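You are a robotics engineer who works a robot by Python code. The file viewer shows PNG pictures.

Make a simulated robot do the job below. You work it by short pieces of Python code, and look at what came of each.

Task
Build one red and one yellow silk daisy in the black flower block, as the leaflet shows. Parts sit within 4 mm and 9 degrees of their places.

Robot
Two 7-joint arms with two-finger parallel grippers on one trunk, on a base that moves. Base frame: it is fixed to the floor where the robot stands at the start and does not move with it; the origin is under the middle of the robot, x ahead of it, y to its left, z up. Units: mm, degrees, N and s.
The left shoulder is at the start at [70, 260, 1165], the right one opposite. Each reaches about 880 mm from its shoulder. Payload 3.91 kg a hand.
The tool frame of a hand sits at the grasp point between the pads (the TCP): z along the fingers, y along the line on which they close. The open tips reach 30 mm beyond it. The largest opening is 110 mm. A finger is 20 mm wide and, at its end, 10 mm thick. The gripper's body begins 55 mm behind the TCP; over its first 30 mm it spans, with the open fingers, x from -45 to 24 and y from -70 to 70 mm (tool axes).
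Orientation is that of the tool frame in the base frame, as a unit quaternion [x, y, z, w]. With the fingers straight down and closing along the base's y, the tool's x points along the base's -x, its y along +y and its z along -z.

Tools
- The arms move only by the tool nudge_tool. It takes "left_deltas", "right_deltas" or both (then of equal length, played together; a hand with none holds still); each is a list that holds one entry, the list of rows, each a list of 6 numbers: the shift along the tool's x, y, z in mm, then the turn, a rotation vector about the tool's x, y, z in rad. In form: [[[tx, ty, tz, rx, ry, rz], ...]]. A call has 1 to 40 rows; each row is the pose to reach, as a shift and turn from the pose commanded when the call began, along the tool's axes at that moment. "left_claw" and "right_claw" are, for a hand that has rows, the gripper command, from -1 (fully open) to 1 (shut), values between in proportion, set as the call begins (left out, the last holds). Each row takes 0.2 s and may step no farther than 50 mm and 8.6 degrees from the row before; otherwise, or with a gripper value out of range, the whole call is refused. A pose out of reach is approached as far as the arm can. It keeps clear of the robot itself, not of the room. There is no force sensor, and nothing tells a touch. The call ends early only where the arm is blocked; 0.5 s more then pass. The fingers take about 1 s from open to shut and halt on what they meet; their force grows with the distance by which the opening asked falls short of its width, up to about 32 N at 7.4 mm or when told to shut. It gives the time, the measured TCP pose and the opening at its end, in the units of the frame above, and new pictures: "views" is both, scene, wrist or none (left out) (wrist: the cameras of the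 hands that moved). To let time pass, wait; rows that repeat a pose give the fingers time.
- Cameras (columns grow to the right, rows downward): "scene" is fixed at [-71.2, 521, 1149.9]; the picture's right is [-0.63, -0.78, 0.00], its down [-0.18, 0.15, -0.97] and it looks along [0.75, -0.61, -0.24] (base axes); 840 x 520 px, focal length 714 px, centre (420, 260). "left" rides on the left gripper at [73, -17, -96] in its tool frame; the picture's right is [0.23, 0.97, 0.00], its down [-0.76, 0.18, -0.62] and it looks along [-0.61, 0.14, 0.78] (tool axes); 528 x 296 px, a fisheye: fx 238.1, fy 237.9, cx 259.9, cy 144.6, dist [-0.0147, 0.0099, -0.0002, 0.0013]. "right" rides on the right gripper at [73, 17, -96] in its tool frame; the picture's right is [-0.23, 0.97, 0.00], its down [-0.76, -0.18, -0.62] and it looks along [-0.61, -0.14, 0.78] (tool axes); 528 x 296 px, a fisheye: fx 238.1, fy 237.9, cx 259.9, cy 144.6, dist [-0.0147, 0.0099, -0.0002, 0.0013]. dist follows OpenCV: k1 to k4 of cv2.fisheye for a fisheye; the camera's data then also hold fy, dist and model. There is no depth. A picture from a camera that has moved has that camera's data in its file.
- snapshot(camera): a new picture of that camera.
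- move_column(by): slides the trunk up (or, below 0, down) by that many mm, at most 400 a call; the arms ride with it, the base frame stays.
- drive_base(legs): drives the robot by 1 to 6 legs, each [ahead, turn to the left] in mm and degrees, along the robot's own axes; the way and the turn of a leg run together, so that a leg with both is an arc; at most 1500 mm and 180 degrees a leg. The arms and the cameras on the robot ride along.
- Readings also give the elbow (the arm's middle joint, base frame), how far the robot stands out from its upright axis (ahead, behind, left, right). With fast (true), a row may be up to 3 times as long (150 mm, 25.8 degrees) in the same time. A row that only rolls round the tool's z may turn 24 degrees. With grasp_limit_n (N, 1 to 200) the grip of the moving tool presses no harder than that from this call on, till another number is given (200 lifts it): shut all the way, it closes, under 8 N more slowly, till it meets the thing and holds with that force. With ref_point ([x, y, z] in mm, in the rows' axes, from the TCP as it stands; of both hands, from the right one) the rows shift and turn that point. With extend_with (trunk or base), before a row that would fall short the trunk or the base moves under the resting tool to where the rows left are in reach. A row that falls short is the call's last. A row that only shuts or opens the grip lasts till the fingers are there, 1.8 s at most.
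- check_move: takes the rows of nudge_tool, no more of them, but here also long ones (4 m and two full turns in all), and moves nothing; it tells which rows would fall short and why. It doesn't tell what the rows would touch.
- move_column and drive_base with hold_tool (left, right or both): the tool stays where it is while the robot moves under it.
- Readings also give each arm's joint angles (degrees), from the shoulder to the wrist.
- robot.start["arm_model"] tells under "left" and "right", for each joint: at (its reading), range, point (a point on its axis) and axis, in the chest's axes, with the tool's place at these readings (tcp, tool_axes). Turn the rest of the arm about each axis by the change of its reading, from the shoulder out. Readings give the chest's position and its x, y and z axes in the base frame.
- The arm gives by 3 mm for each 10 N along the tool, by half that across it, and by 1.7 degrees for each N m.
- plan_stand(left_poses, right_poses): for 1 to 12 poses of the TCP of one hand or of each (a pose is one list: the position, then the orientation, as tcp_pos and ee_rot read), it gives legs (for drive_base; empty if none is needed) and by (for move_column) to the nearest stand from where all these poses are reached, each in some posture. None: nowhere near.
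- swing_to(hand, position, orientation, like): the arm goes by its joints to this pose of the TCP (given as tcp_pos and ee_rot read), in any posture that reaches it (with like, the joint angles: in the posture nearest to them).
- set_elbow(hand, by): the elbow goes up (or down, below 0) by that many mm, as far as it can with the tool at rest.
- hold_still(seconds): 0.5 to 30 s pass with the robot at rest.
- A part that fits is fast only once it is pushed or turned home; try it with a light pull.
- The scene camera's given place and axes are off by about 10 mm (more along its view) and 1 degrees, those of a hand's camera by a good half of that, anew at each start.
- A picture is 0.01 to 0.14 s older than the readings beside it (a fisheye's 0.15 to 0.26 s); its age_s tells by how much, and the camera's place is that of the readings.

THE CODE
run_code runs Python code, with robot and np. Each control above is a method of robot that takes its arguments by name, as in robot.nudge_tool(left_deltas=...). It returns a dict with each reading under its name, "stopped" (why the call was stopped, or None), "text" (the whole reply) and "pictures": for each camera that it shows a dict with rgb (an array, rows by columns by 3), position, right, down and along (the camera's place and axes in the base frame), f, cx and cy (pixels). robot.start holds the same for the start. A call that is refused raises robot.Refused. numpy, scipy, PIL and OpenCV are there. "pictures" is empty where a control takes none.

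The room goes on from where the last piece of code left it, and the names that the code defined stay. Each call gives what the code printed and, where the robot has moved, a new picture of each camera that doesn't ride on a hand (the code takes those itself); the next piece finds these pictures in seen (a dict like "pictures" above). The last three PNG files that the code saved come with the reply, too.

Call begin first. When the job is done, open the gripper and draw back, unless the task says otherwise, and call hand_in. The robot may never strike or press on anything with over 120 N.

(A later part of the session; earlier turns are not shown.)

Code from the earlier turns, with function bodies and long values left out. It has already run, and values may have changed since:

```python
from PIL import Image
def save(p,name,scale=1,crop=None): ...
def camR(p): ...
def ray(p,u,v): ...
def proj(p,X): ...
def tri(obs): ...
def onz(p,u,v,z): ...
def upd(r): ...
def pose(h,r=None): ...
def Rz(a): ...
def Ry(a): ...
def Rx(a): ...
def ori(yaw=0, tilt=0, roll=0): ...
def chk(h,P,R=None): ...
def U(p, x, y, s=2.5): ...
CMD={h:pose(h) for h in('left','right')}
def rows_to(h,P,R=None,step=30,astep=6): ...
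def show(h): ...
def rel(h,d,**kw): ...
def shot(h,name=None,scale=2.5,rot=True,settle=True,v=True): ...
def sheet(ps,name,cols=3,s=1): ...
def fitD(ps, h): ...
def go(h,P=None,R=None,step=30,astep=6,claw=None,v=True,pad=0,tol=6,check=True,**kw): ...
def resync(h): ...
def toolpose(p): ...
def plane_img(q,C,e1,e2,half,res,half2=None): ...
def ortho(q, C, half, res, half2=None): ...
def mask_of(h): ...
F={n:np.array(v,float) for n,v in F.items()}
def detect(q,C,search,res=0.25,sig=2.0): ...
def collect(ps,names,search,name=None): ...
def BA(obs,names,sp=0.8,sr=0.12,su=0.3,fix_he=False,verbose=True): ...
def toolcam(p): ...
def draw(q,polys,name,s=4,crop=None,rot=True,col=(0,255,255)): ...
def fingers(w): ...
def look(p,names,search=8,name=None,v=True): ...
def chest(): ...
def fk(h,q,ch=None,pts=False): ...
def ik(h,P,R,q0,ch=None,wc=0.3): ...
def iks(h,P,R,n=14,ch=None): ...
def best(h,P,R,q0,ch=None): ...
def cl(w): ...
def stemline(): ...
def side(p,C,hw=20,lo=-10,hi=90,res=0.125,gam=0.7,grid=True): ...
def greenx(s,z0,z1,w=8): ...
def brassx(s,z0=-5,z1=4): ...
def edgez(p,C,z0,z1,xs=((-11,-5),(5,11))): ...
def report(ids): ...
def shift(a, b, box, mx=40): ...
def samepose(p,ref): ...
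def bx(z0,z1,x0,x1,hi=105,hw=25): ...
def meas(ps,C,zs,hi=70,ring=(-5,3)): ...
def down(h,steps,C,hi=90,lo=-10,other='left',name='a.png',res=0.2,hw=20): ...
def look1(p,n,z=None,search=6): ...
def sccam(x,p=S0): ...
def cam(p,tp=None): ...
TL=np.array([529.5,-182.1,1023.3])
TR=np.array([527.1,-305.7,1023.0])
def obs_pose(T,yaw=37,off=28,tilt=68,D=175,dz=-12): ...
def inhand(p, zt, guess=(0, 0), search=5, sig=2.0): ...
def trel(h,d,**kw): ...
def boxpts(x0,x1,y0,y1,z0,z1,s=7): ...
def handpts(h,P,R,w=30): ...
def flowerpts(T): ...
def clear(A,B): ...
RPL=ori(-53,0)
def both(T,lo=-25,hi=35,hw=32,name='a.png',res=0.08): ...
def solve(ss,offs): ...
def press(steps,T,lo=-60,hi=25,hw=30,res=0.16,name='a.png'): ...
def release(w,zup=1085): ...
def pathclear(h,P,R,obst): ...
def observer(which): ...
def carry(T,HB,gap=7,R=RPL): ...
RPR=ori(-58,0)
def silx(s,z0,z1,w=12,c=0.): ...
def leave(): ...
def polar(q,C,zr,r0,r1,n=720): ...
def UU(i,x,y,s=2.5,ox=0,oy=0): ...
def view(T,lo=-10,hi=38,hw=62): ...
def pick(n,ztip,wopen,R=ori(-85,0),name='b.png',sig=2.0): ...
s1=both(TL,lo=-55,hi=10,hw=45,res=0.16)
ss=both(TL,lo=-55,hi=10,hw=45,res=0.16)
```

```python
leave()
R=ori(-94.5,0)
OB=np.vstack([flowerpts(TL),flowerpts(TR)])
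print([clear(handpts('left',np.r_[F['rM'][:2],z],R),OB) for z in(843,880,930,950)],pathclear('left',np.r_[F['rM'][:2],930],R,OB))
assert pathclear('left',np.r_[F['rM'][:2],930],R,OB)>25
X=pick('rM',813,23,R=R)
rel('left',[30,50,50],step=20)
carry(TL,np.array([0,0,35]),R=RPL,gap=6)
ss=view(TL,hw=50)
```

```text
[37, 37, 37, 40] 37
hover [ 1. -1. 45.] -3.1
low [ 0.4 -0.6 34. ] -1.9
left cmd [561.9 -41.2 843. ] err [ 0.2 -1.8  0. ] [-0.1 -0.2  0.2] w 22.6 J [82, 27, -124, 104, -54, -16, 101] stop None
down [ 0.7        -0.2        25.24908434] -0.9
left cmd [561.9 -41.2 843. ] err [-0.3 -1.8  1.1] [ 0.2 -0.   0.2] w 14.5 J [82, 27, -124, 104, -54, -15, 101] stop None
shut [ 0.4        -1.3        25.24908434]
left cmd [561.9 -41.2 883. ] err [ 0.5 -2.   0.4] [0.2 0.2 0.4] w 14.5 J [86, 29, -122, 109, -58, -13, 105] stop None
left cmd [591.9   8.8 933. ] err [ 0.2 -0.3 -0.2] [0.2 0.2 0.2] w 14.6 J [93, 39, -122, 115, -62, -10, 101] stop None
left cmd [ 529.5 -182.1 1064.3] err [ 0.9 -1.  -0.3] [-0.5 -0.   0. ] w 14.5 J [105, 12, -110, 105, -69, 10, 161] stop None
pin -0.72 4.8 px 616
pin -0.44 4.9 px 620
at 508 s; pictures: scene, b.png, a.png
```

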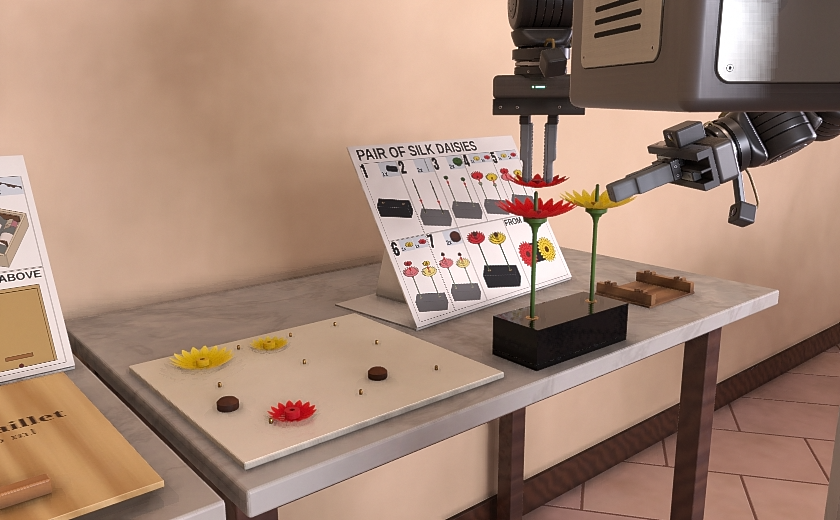

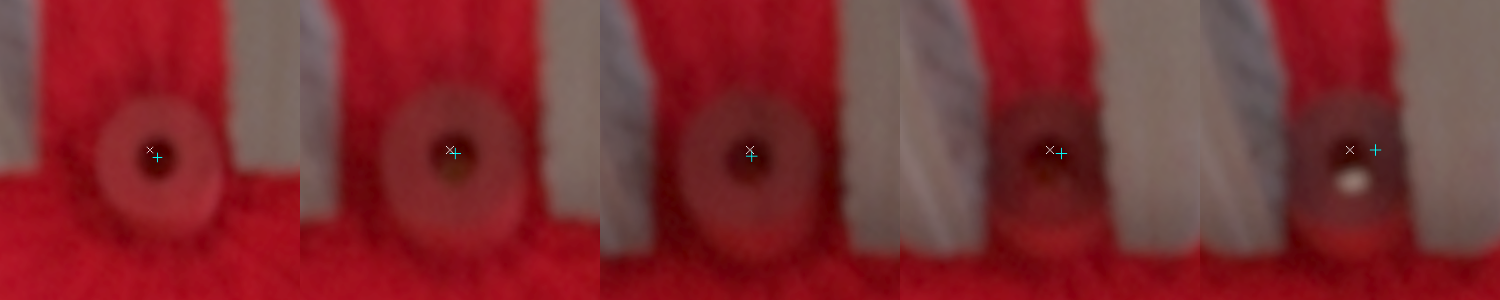

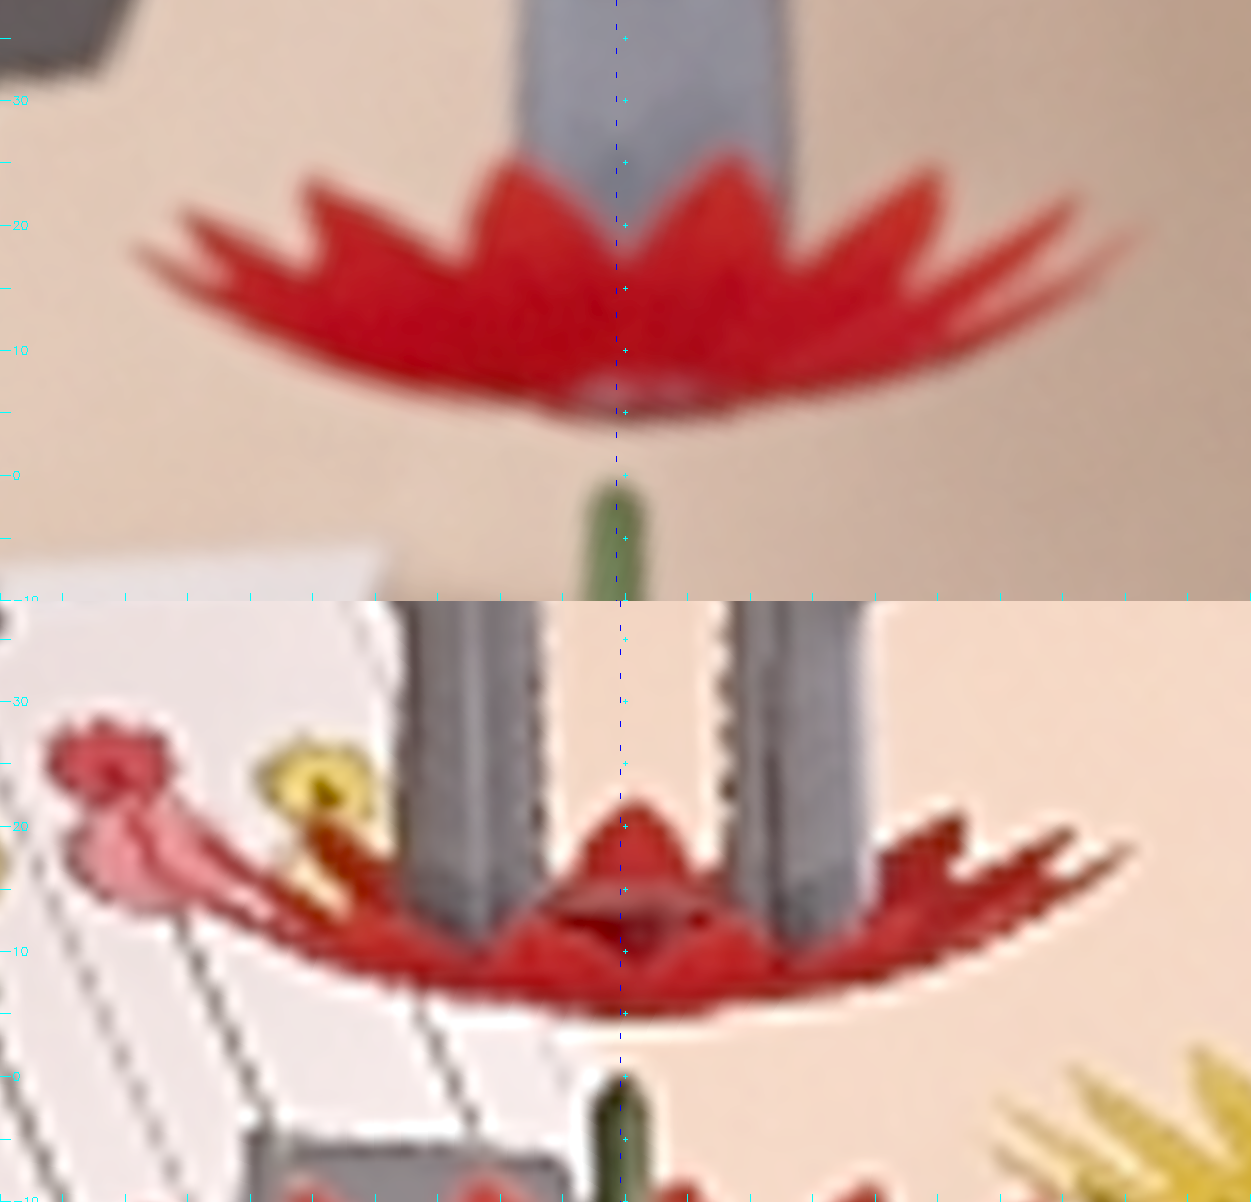

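```python
rel('left',-solve(ss,[1.75,1.05])+[0,0,-2.5],pad=1)
ss=view(TL,hw=50,hi=28)
```

```text
left cmd [ 529.2 -180.1 1061.8] err [ 0.6 -1.1 -0.3] [-0.5 -0.   0. ] w 14.5 J [105, 12, -110, 105, -69, 9, 161] stop None
pin -0.6 4.7 px 618
pin -0.44 4.9 px 620
at 510 s; pictures: scene, a.png
```

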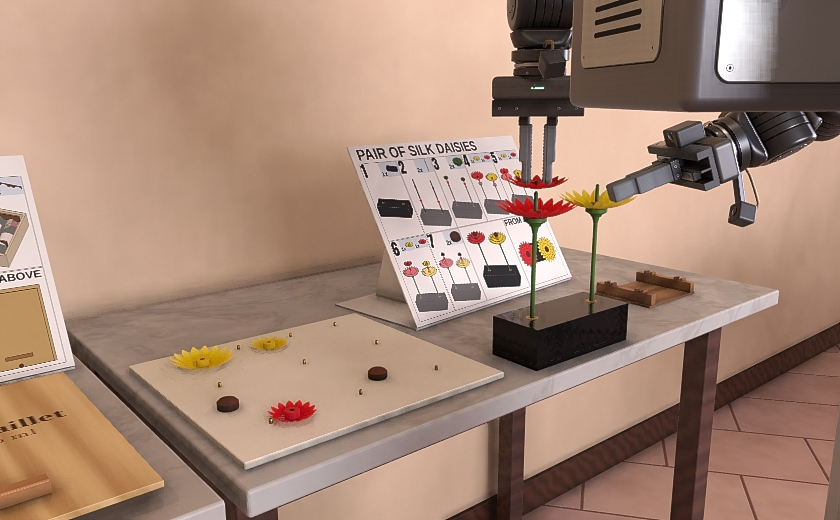

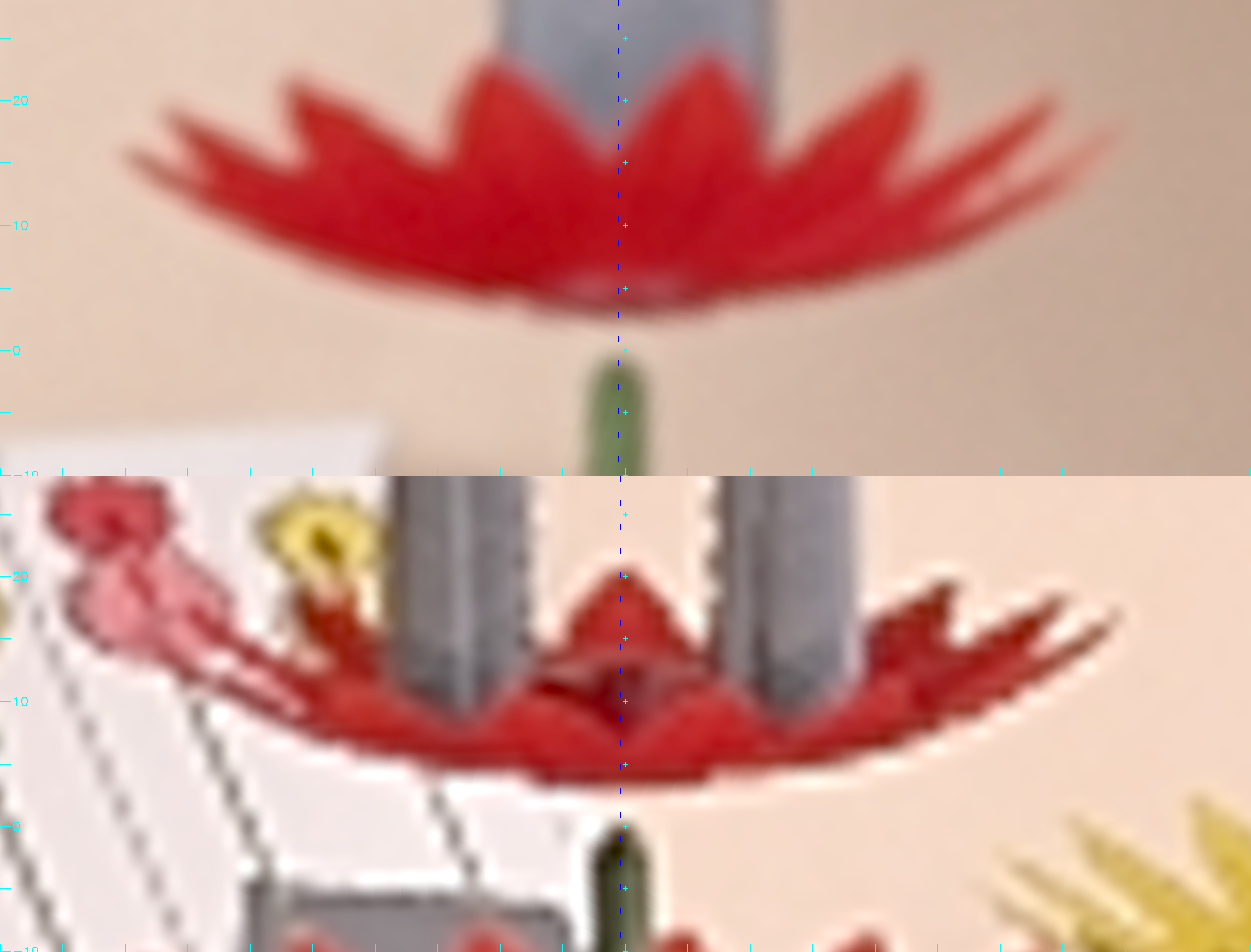

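```python
ps=press([7,7,11,3,3.5],TL,lo=-45,hi=20,hw=42,res=0.26)
```

```text
left cmd [ 529.2 -180.1 1054.8] err [ 0.  -1.9  0.6] [-0.4 -0.1  0. ] w 14.5 J [105, 12, -112, 105, -68, 9, 162] stop None
left cmd [ 529.2 -180.1 1047.8] err [-0.5 -1.2 -0.4] [-0.5 -0.   0. ] w 14.5 J [104, 11, -112, 105, -67, 8, 162] stop None
left cmd [ 529.2 -180.1 1036.8] err [-0.1 -2.  -1.2] [-0.5 -0.   0. ] w 14.5 J [103, 11, -113, 104, -67, 7, 161] stop None
left cmd [ 529.2 -180.1 1033.8] err [-0.2 -0.6  0.2] [-0.4 -0.1  0. ] w 14.5 J [102, 11, -113, 105, -67, 6, 161] stop None
left cmd [ 529.2 -180.1 1030.3] err [-1.6 -0.7  2.8] [-0.3 -0.1  0. ] w 14.5 J [102, 11, -113, 104, -67, 7, 161] stop None
at 518 s; pictures: scene, a.png
```

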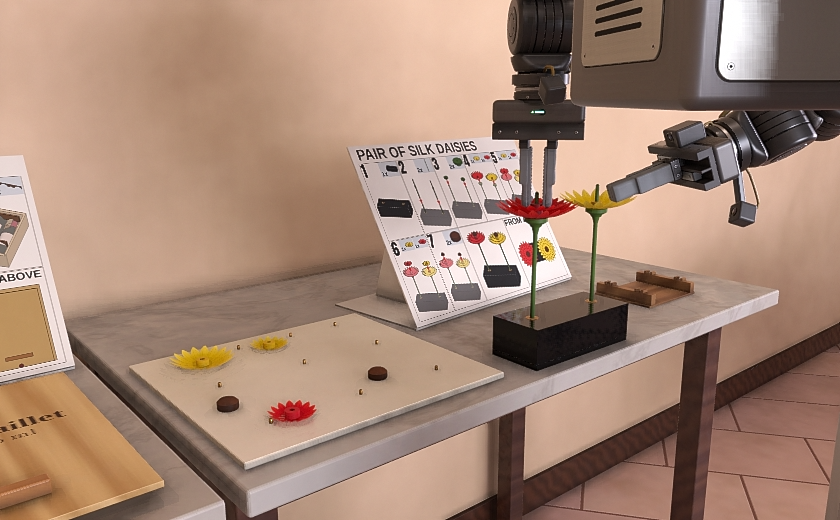

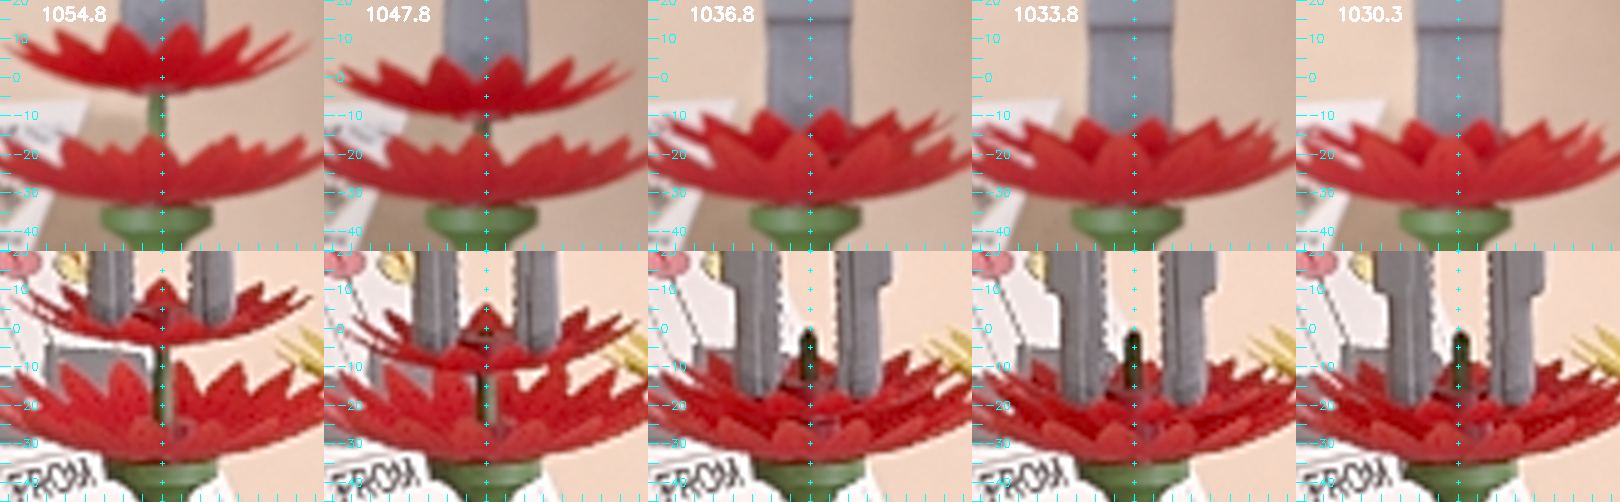

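```python
rel('left',[0,0,4.2],pad=1,tol=8)
release(22)
ss=both(TL,lo=-55,hi=10,hw=60,res=0.16,name='c.png')
for s in ss: print(silx(s,-5,-2,9))
leave()
observer('R')
X=pick('yM',813,23,R=ori(-58.7,0))
rel('left',[-10,-10,60],step=20)
carry(TR+[-2.3,3.2,0],np.array([0,0,35]),R=RPR,gap=6)
ss=view(TR,hw=50,hi=30)
```

```text
left cmd [ 529.2 -180.1 1034.5] err [-0.8 -1.9  2.2] [-0.1 -0.1  0. ] w 14.5 J [103, 11, -113, 104, -68, 7, 161] stop None
left cmd [ 529.2 -180.1 1034.5] err [-0.5 -1.9  2.1] [-0.1 -0.1  0. ] w 21.7 J [103, 11, -113, 104, -68, 7, 161] stop None
left cmd [ 529.2 -180.1 1085. ] err [-1.3 -0.6  0. ] [-0.1 -0.1  0. ] w 21.7 J [107, 12, -109, 106, -71, 12, 162] stop None
(0.32, 5.1)
(2.24, 4.8)
right cmd [ 462.1 -424.5 1038.3] err [-1.9 -0.5  1.1] [ 0.1  0.3 -0.2] w 0.0 J [72, 52, -110, 117, 14, -22, 71] stop None
hover [-0.3  2.4 45. ] -0.4
low [ 0.9 -0.2 34. ] -1.0
left cmd [767.7 175.  843. ] err [-1.5 -2.2  0. ] [-0.2 -0.1 -0.1] w 22.7 J [81, 52, -124, 74, -49, 5, 88] stop None
down [ 1.3 -0.3 25. ] -0.5
left cmd [766.8 176.  843. ] err [ 0.3 -0.1 -0.6] [-0.2 -0.1  0. ] w 14.3 J [81, 52, -124, 74, -49, 5, 88] stop None
shut [ 0.  -1.2 25. ]
left cmd [766.8 176.  883. ] err [-0.9 -0.5 -0.1] [-0.2 -0.1  0. ] w 14.3 J [86, 55, -122, 79, -54, 4, 89] stop None
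left cmd [756.8 166.  943. ] err [-0.1  0.4 -0.9] [-0.2 -0.1  0. ] w 14.3 J [94, 58, -122, 87, -62, 4, 93] stop None
left cmd [ 524.8 -302.5 1064. ] err [ 1.4 -0.4 -0.1] [-0.3  0.   0. ] w 14.3 J [104, -7, -113, 75, -70, 19, 146] stop None
pin -4.36 5.0 px 570
pin 0.12 4.2 px 626
at 553 s; pictures: scene, c.png, b.png, a.png
```

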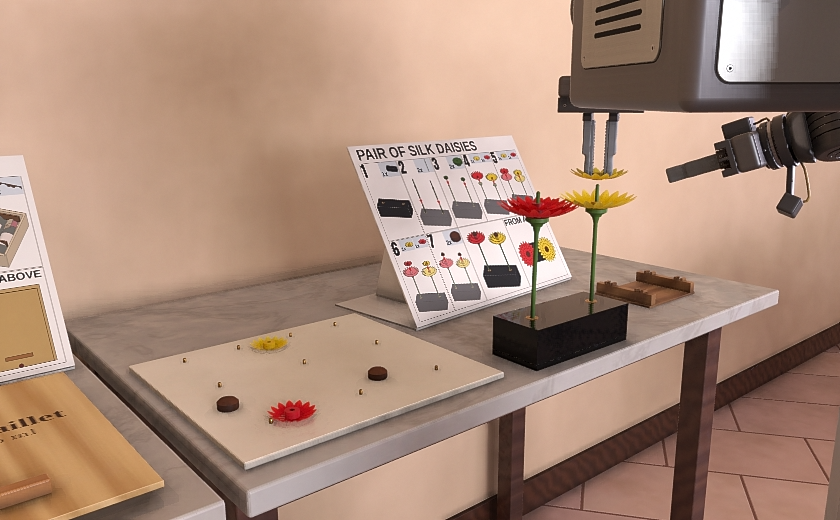

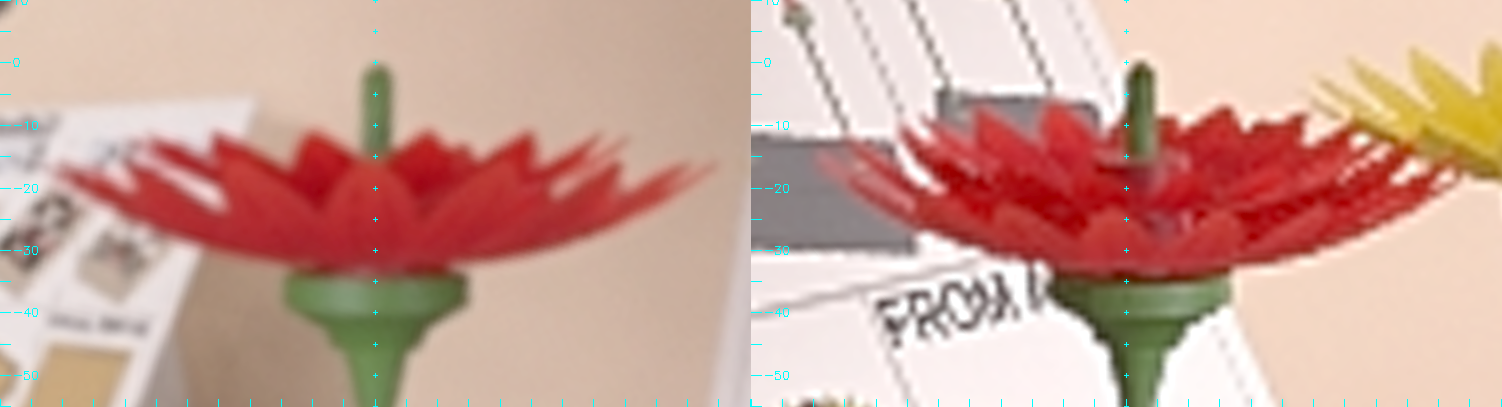

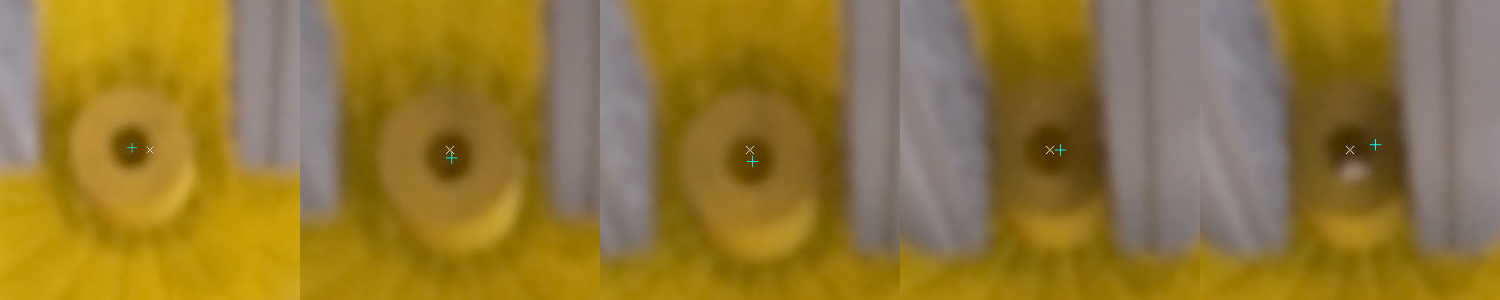

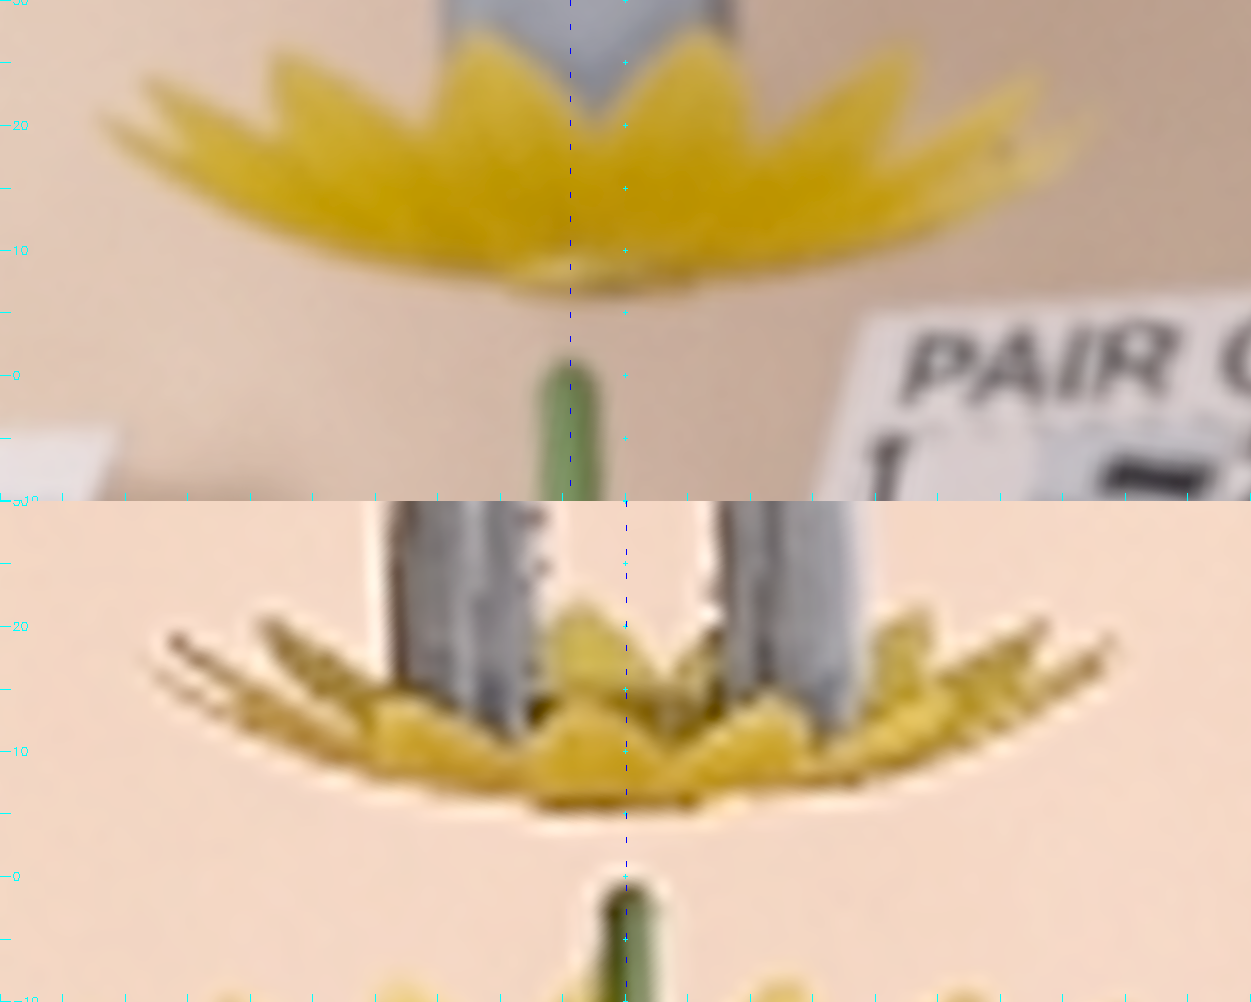

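```python
rel('left',-solve(ss,[2.4,-0.3])+[0,0,-3],pad=1)
ss=view(TR,hw=50,hi=28)
```

```text
left cmd [ 523.1 -300.7 1061. ] err [ 1.2 -2.1  0.2] [-0.3  0.   0. ] w 14.3 J [103, -6, -112, 75, -70, 19, 146] stop None
pin -4.2 4.9 px 572
pin 0.16 4.3 px 627
at 554 s; pictures: scene, a.png
```

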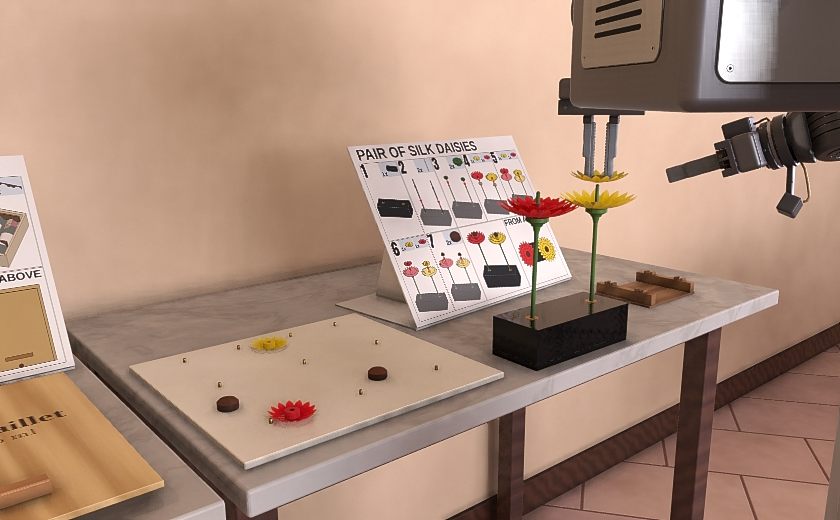

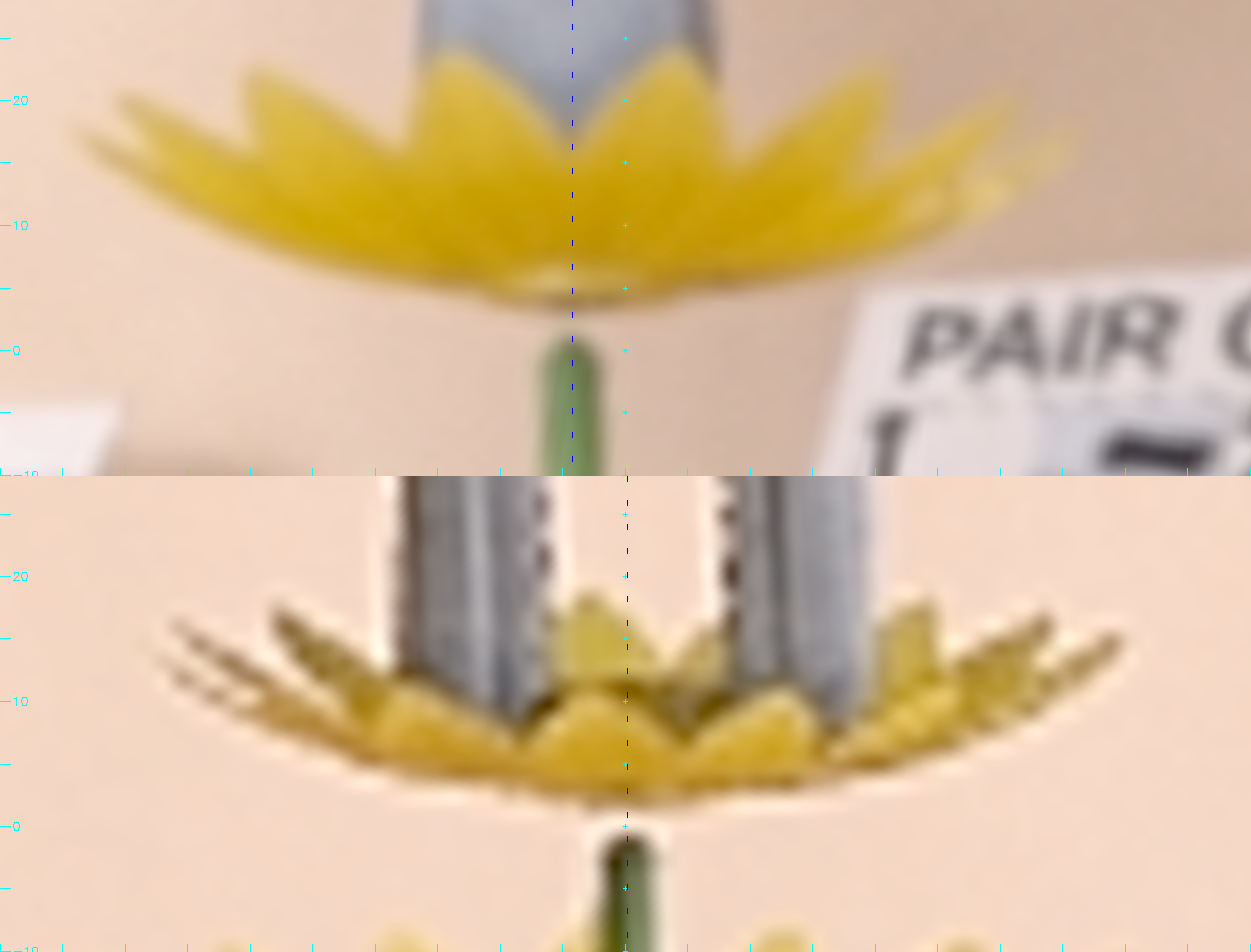

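```python
rel('left',-solve(ss,[0.2,0.3]),pad=1)
ps=press([6,7],TR,lo=-45,hi=20,hw=42,res=0.26,name='b.png')
assert pose('left')[0][2]-CMD['left'][0][2]<3
rel('left',solve(ss,[4.0,-0.7])+[0,0,-4],step=1.5)
ps=press([0,7,3,3.5],TR,lo=-45,hi=20,hw=42,res=0.22)
```

```text
left cmd [ 523.3 -300.4 1061. ] err [-1.1 -2.4 -1.6] [-0.2 -0.1  0. ] w 14.3 J [104, -7, -114, 76, -68, 19, 147] stop None
left cmd [ 523.3 -300.4 1055. ] err [-1.4 -1.9  0. ] [-0.3  0.   0. ] w 14.3 J [104, -7, -114, 76, -68, 19, 147] stop None
left cmd [ 523.3 -300.4 1048. ] err [-0.6 -1.8  0.5] [-0.3  0.   0. ] w 14.3 J [103, -7, -114, 76, -68, 18, 147] stop None
left cmd [ 526.2 -303.2 1044. ] err [-0.9 -1.1 -1.6] [-0.3  0.   0. ] w 14.3 J [102, -7, -115, 74, -68, 18, 146] stop None
left cmd [ 526.2 -303.2 1044. ] err [-0.8 -1.4 -1.8] [-0.3  0.   0. ] w 14.3 J [102, -7, -115, 74, -68, 18, 146] stop None
left cmd [ 526.2 -303.2 1037. ] err [-1.3 -0.8  0.2] [-0.3  0.   0. ] w 14.3 J [102, -7, -115, 74, -67, 18, 146] stop None
left cmd [ 526.2 -303.2 1034. ] err [-1.5 -0.2 -0.4] [-0.3 -0.1  0. ] w 14.3 J [101, -7, -115, 74, -67, 18, 146] stop None
left cmd [ 526.2 -303.2 1030.5] err [-1.4  0.1  2.8] [-0.3 -0.1  0. ] w 14.3 J [101, -7, -115, 74, -67, 17, 146] stop None
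at 564 s; pictures: scene, b.png, a.png
```

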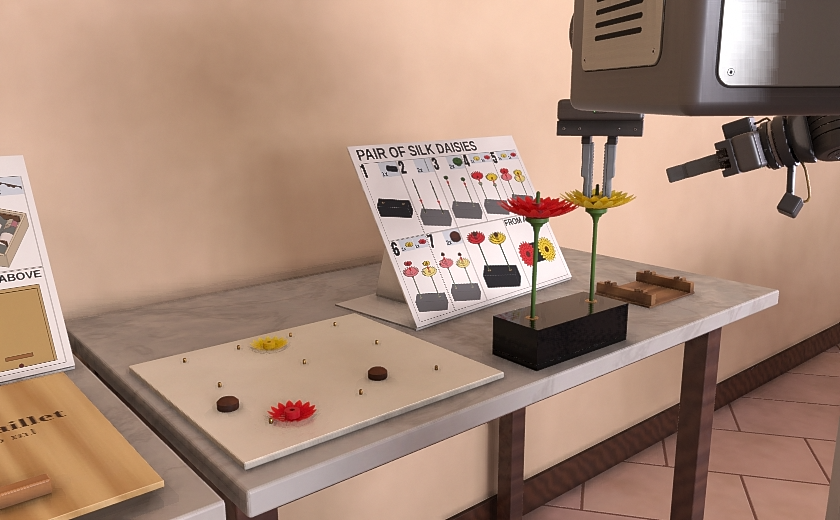

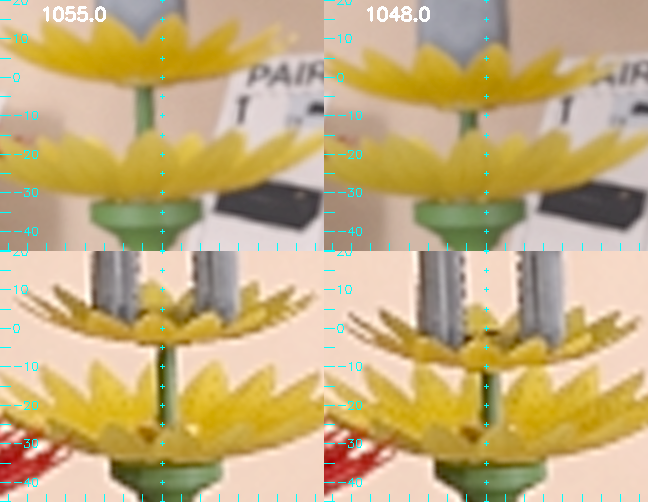

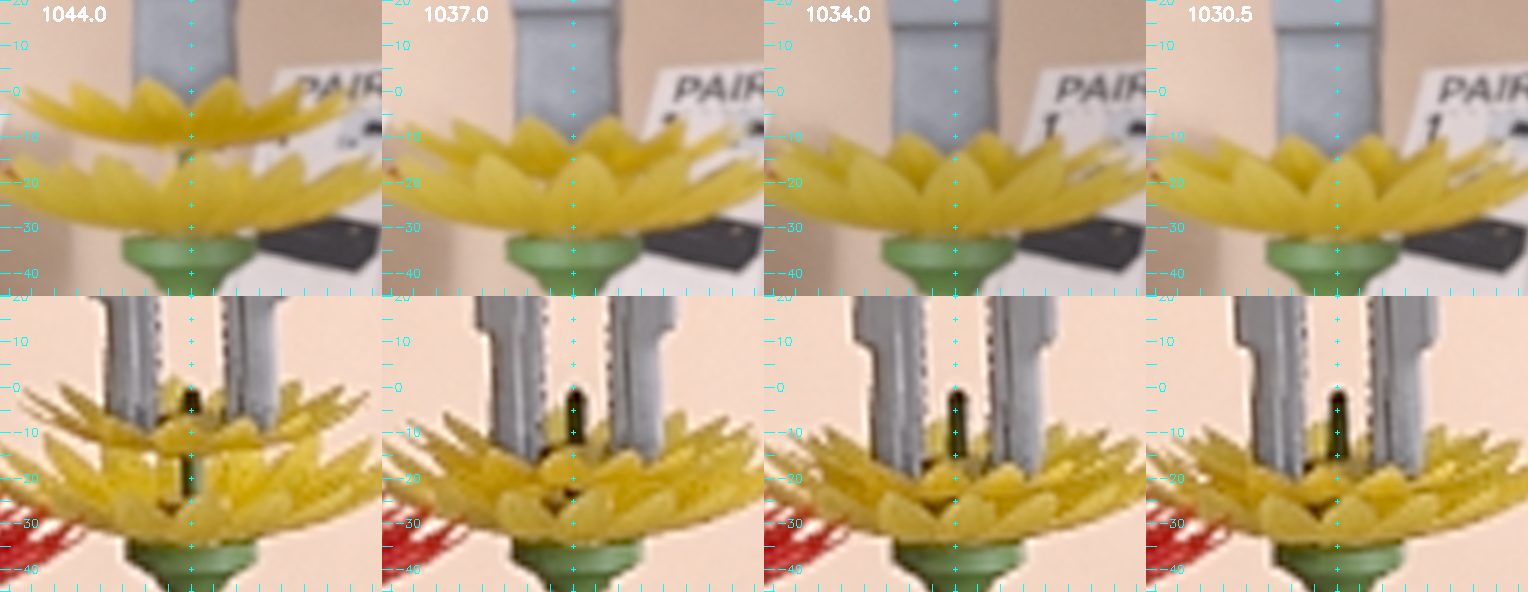

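```python
rel('left',[0,0,3.8],pad=1,tol=8)
release(22)
ss=both(TR,lo=-55,hi=10,hw=60,res=0.16,name='c.png')
off=[silx(s,-5,-2,9)[0] for s in ss]; print(off); lean=solve(ss,off)
leave()
X=pick('yS',813,23,R=ori(-68.6,0))
rel('left',[-10,0,60],step=20)
carry(TR+lean+[-0.5,1.5,0],np.array([0,0,35]),R=RPR,gap=6)
ss=view(TR,hw=40,hi=30)
```

```text
left cmd [ 526.2 -303.2 1034.3] err [ 0.3 -1.2 -0.5] [-0.3  0.   0.1] w 14.3 J [101, -7, -115, 74, -67, 18, 146] stop None
left cmd [ 526.2 -303.2 1034.3] err [ 0.2 -1.3 -0.4] [-0.3  0.   0.1] w 22.1 J [101, -7, -115, 74, -67, 18, 146] stop None
left cmd [ 526.2 -303.2 1085. ] err [ 0.1  0.1 -0.5] [-0.3 -0.1  0.1] w 22.1 J [106, -7, -113, 76, -70, 22, 147] stop None
[-3.76, 0.72]
hover [ 0.5  1.1 45. ] -2.6
low [ 0.   1.5 34. ] -1.4
left cmd [770.5  79.2 843. ] err [-2.2 -0.5  3.2] [-0.1 -0.1  0.4] w 22.2 J [82, 40, -125, 70, -51, 7, 87] stop None
down [ 2.8  0.  25. ] 1.3
left cmd [769.4  81.8 843. ] err [-1.8 -3.1  1.5] [-0.4  0.   0.2] w 13.8 J [82, 41, -124, 70, -50, 7, 87] stop None
shut [ 1.6 -2.5 25. ]
left cmd [769.4  81.8 883. ] err [ 0.1 -1.3 -0.8] [-0.3  0.   0.2] w 13.8 J [87, 43, -125, 75, -53, 7, 89] stop None
left cmd [759.4  81.8 943. ] err [-0.6 -2.7 -1.9] [-0.3  0.   0.2] w 13.8 J [94, 47, -123, 84, -60, 6, 92] stop None
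left cmd [ 590. -220. 1100.] err [-4.1 -4.7 -0.7] [-0.1 -0.4  0. ] w 13.8 J [109, 7, -114, 87, -70, 20, 143] stop None
time_s: 590.7
left_tcp_pos: [585.9, -224.7, 1099.3]
left_ee_rot: [0.485, 0.875, 0.001, 0.003]
left_grip_width: 13.8
left_joint angles: [109.3, 7.4, -113.5, 86.9, -70.1, 19.8, 143.0]
left_elbow: [586.2, 8.2, 1425.7]
right_tcp_pos: [459.2, -425.0, 1040.0]
right_ee_rot: [-0.092, 0.815, 0.066, 0.569]
right_grip_width: 0.0
right_joint angles: [73.7, 52.0, -111.2, 117.6, 14.0, -22.9, 71.5]
right_elbow: [48.2, -623.5, 1226.7]
left joints allow a turn about the tool's z of: [330.0, -30.0]
trunk travel left (down, up): [-822.0, 118.0]
robot x, y, heading: [70.4, 0.0, -31.9]
stands out: [603.0, 284.0, 352.0, 616.0]
chest position: [70.3, -1.3, 1310.0]
chest axes: [[0.8492, -0.5281, -0.0001], [0.5281, 0.8492, 0.0006], [-0.0002, -0.0006, 1.0]]
Traceback (most recent call last):
  File "code75", line 8, in <module>
    carry(TR+lean+[-0.5,1.5,0],np.array([0,0,35]),R=RPR,gap=6)
    ~~~~~^^^^^^^^^^^^^^^^^^^^^^^^^^^^^^^^^^^^^^^^^^^^^^^^^^^^^
  File "code54", line 9, in carry
    if T[1]<-250: go('left',[590,-220,1100],R,v=False)
                  ~~^^^^^^^^^^^^^^^^^^^^^^^^^^^^^^^^^^
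  File "code9", line 35, in go
    print(r['text']); raise RuntimeError('off track')
                      ^^^^^^^^^^^^^^^^^^^^^^^^^^^^^^^
RuntimeError: off track
at 591 s; pictures: scene, c.png, b.png
```

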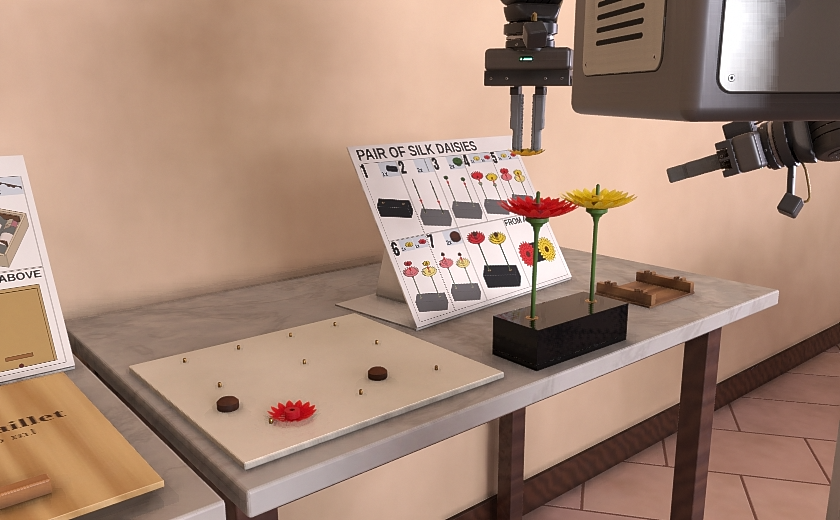

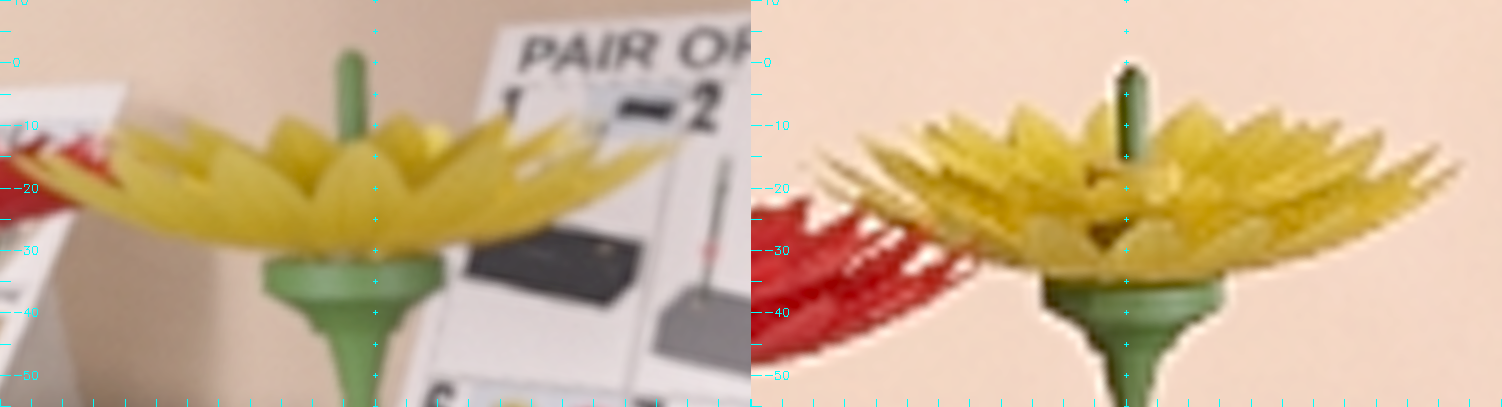

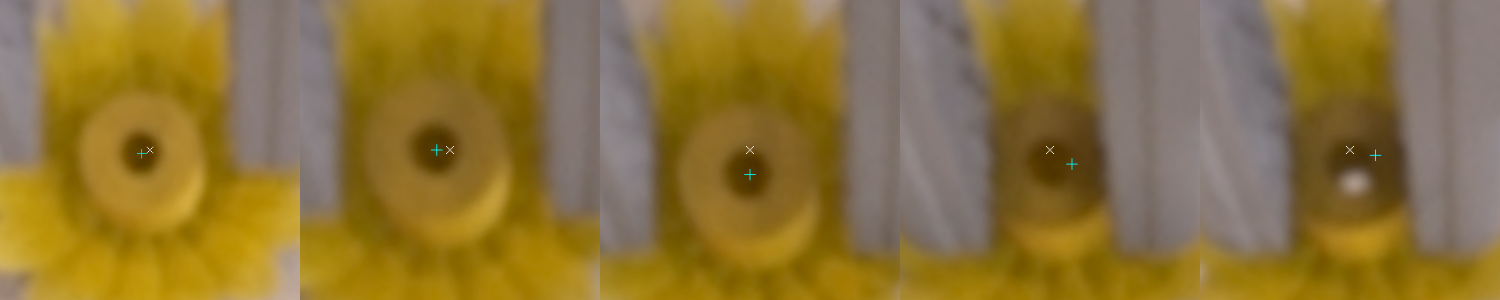

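```python
upd(robot.hold_still(seconds=1)); show('left')
assert np.linalg.norm(pose('left')[0]-CMD['left'][0])<6
T=TR+lean+[-0.5,1.5,0]
go('left',np.r_[T[:2],1092],RPR,step=20,tol=8)
go('left',T+[0,0,43],RPR,step=8)
ss=view(TR,hw=40,hi=30)
```

```text
left cmd [ 590. -220. 1100.] err [-3.7 -4.4 -0.7] [-0.2 -0.3  0. ] w 13.8 J [109, 8, -114, 87, -70, 20, 143] stop None
left cmd [ 523.8 -301.6 1092. ] err [-1.3 -1.7 -0.7] [-0.2 -0.3  0. ] w 13.8 J [108, -6, -112, 76, -71, 22, 147] stop None
left cmd [ 523.8 -301.6 1066. ] err [-0.  -1.  -0.2] [-0.2 -0.3  0. ] w 13.8 J [105, -7, -113, 76, -70, 20, 147] stop None
pin -3.56 5.0 px 455
pin 0.8 4.8 px 510
at 595 s; pictures: scene, a.png
```

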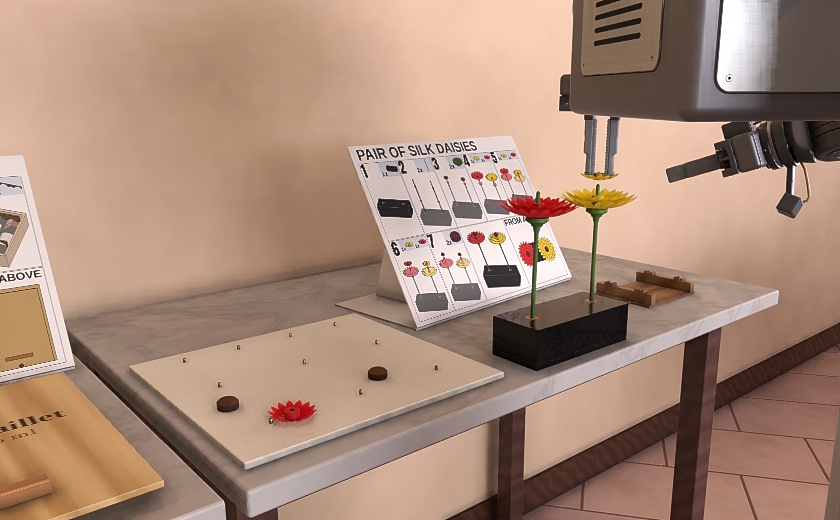

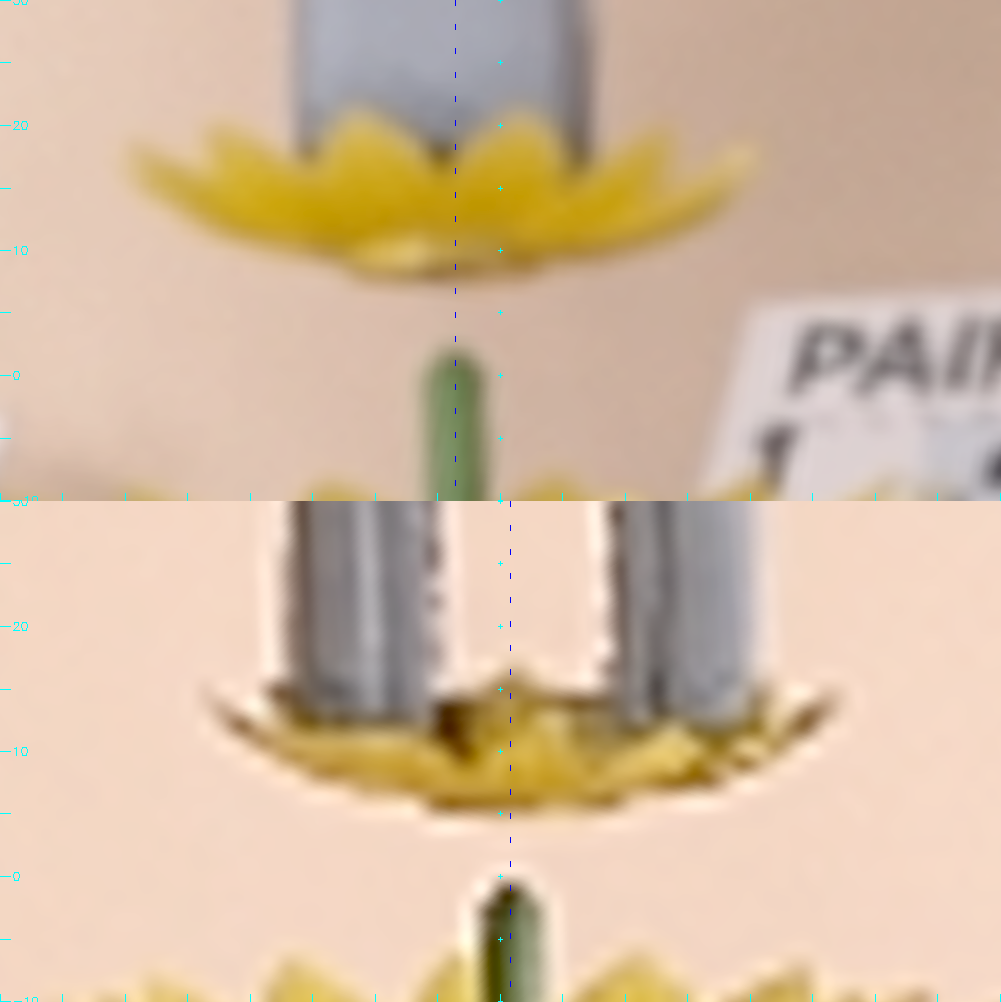

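```python
rel('left',-solve(ss,[-0.95,1.0])+[0,0,-3],pad=1)
ss=view(TR,hw=40,hi=22)
```

```text
left cmd [ 525.2 -301.8 1063. ] err [-0.6 -1.1 -0.1] [-0.2 -0.3  0. ] w 13.8 J [104, -6, -113, 76, -69, 20, 147] stop None
pin -3.6 5.3 px 455
pin 0.76 4.7 px 509
at 597 s; pictures: scene, a.png
```

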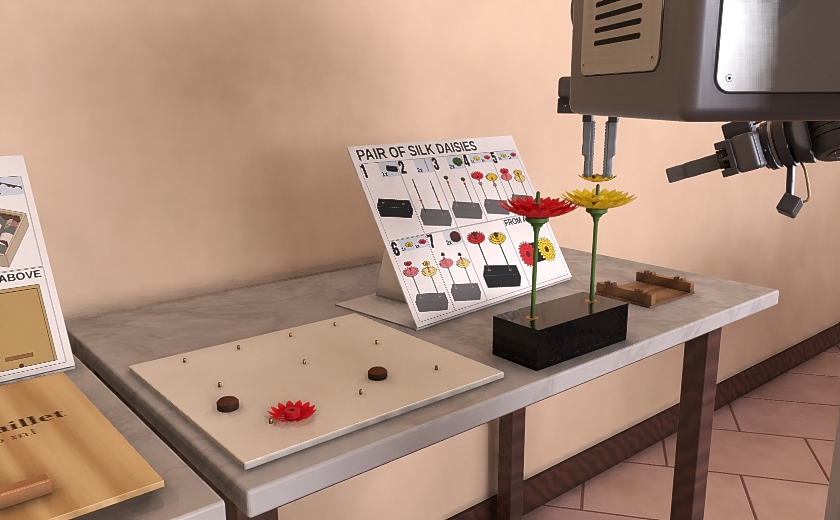

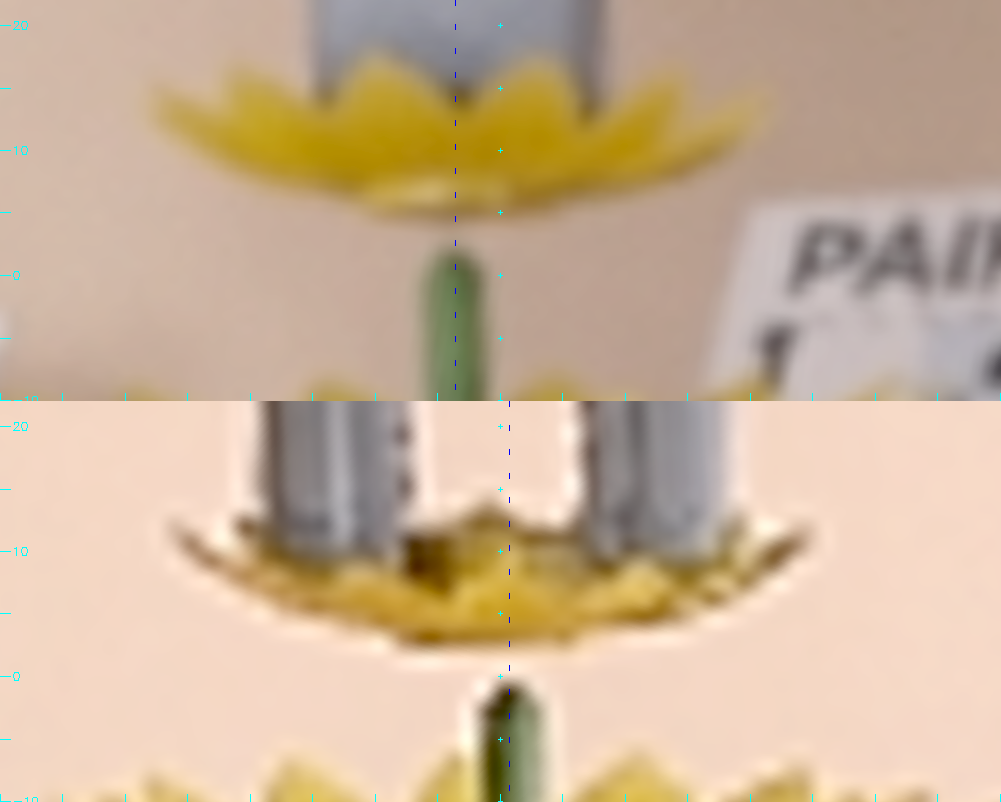

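```python
rel('left',-solve(ss,[0.3,-1.1]),pad=1)
ss=view(TR,hw=40,hi=22)
```

```text
left cmd [ 524.1 -302.2 1063. ] err [-0.5  0.1 -0.6] [-0.2 -0.3  0. ] w 13.8 J [104, -7, -113, 75, -69, 20, 147] stop None
pin -3.6 5.1 px 455
pin 0.76 4.9 px 509
at 598 s; pictures: scene, a.png
```

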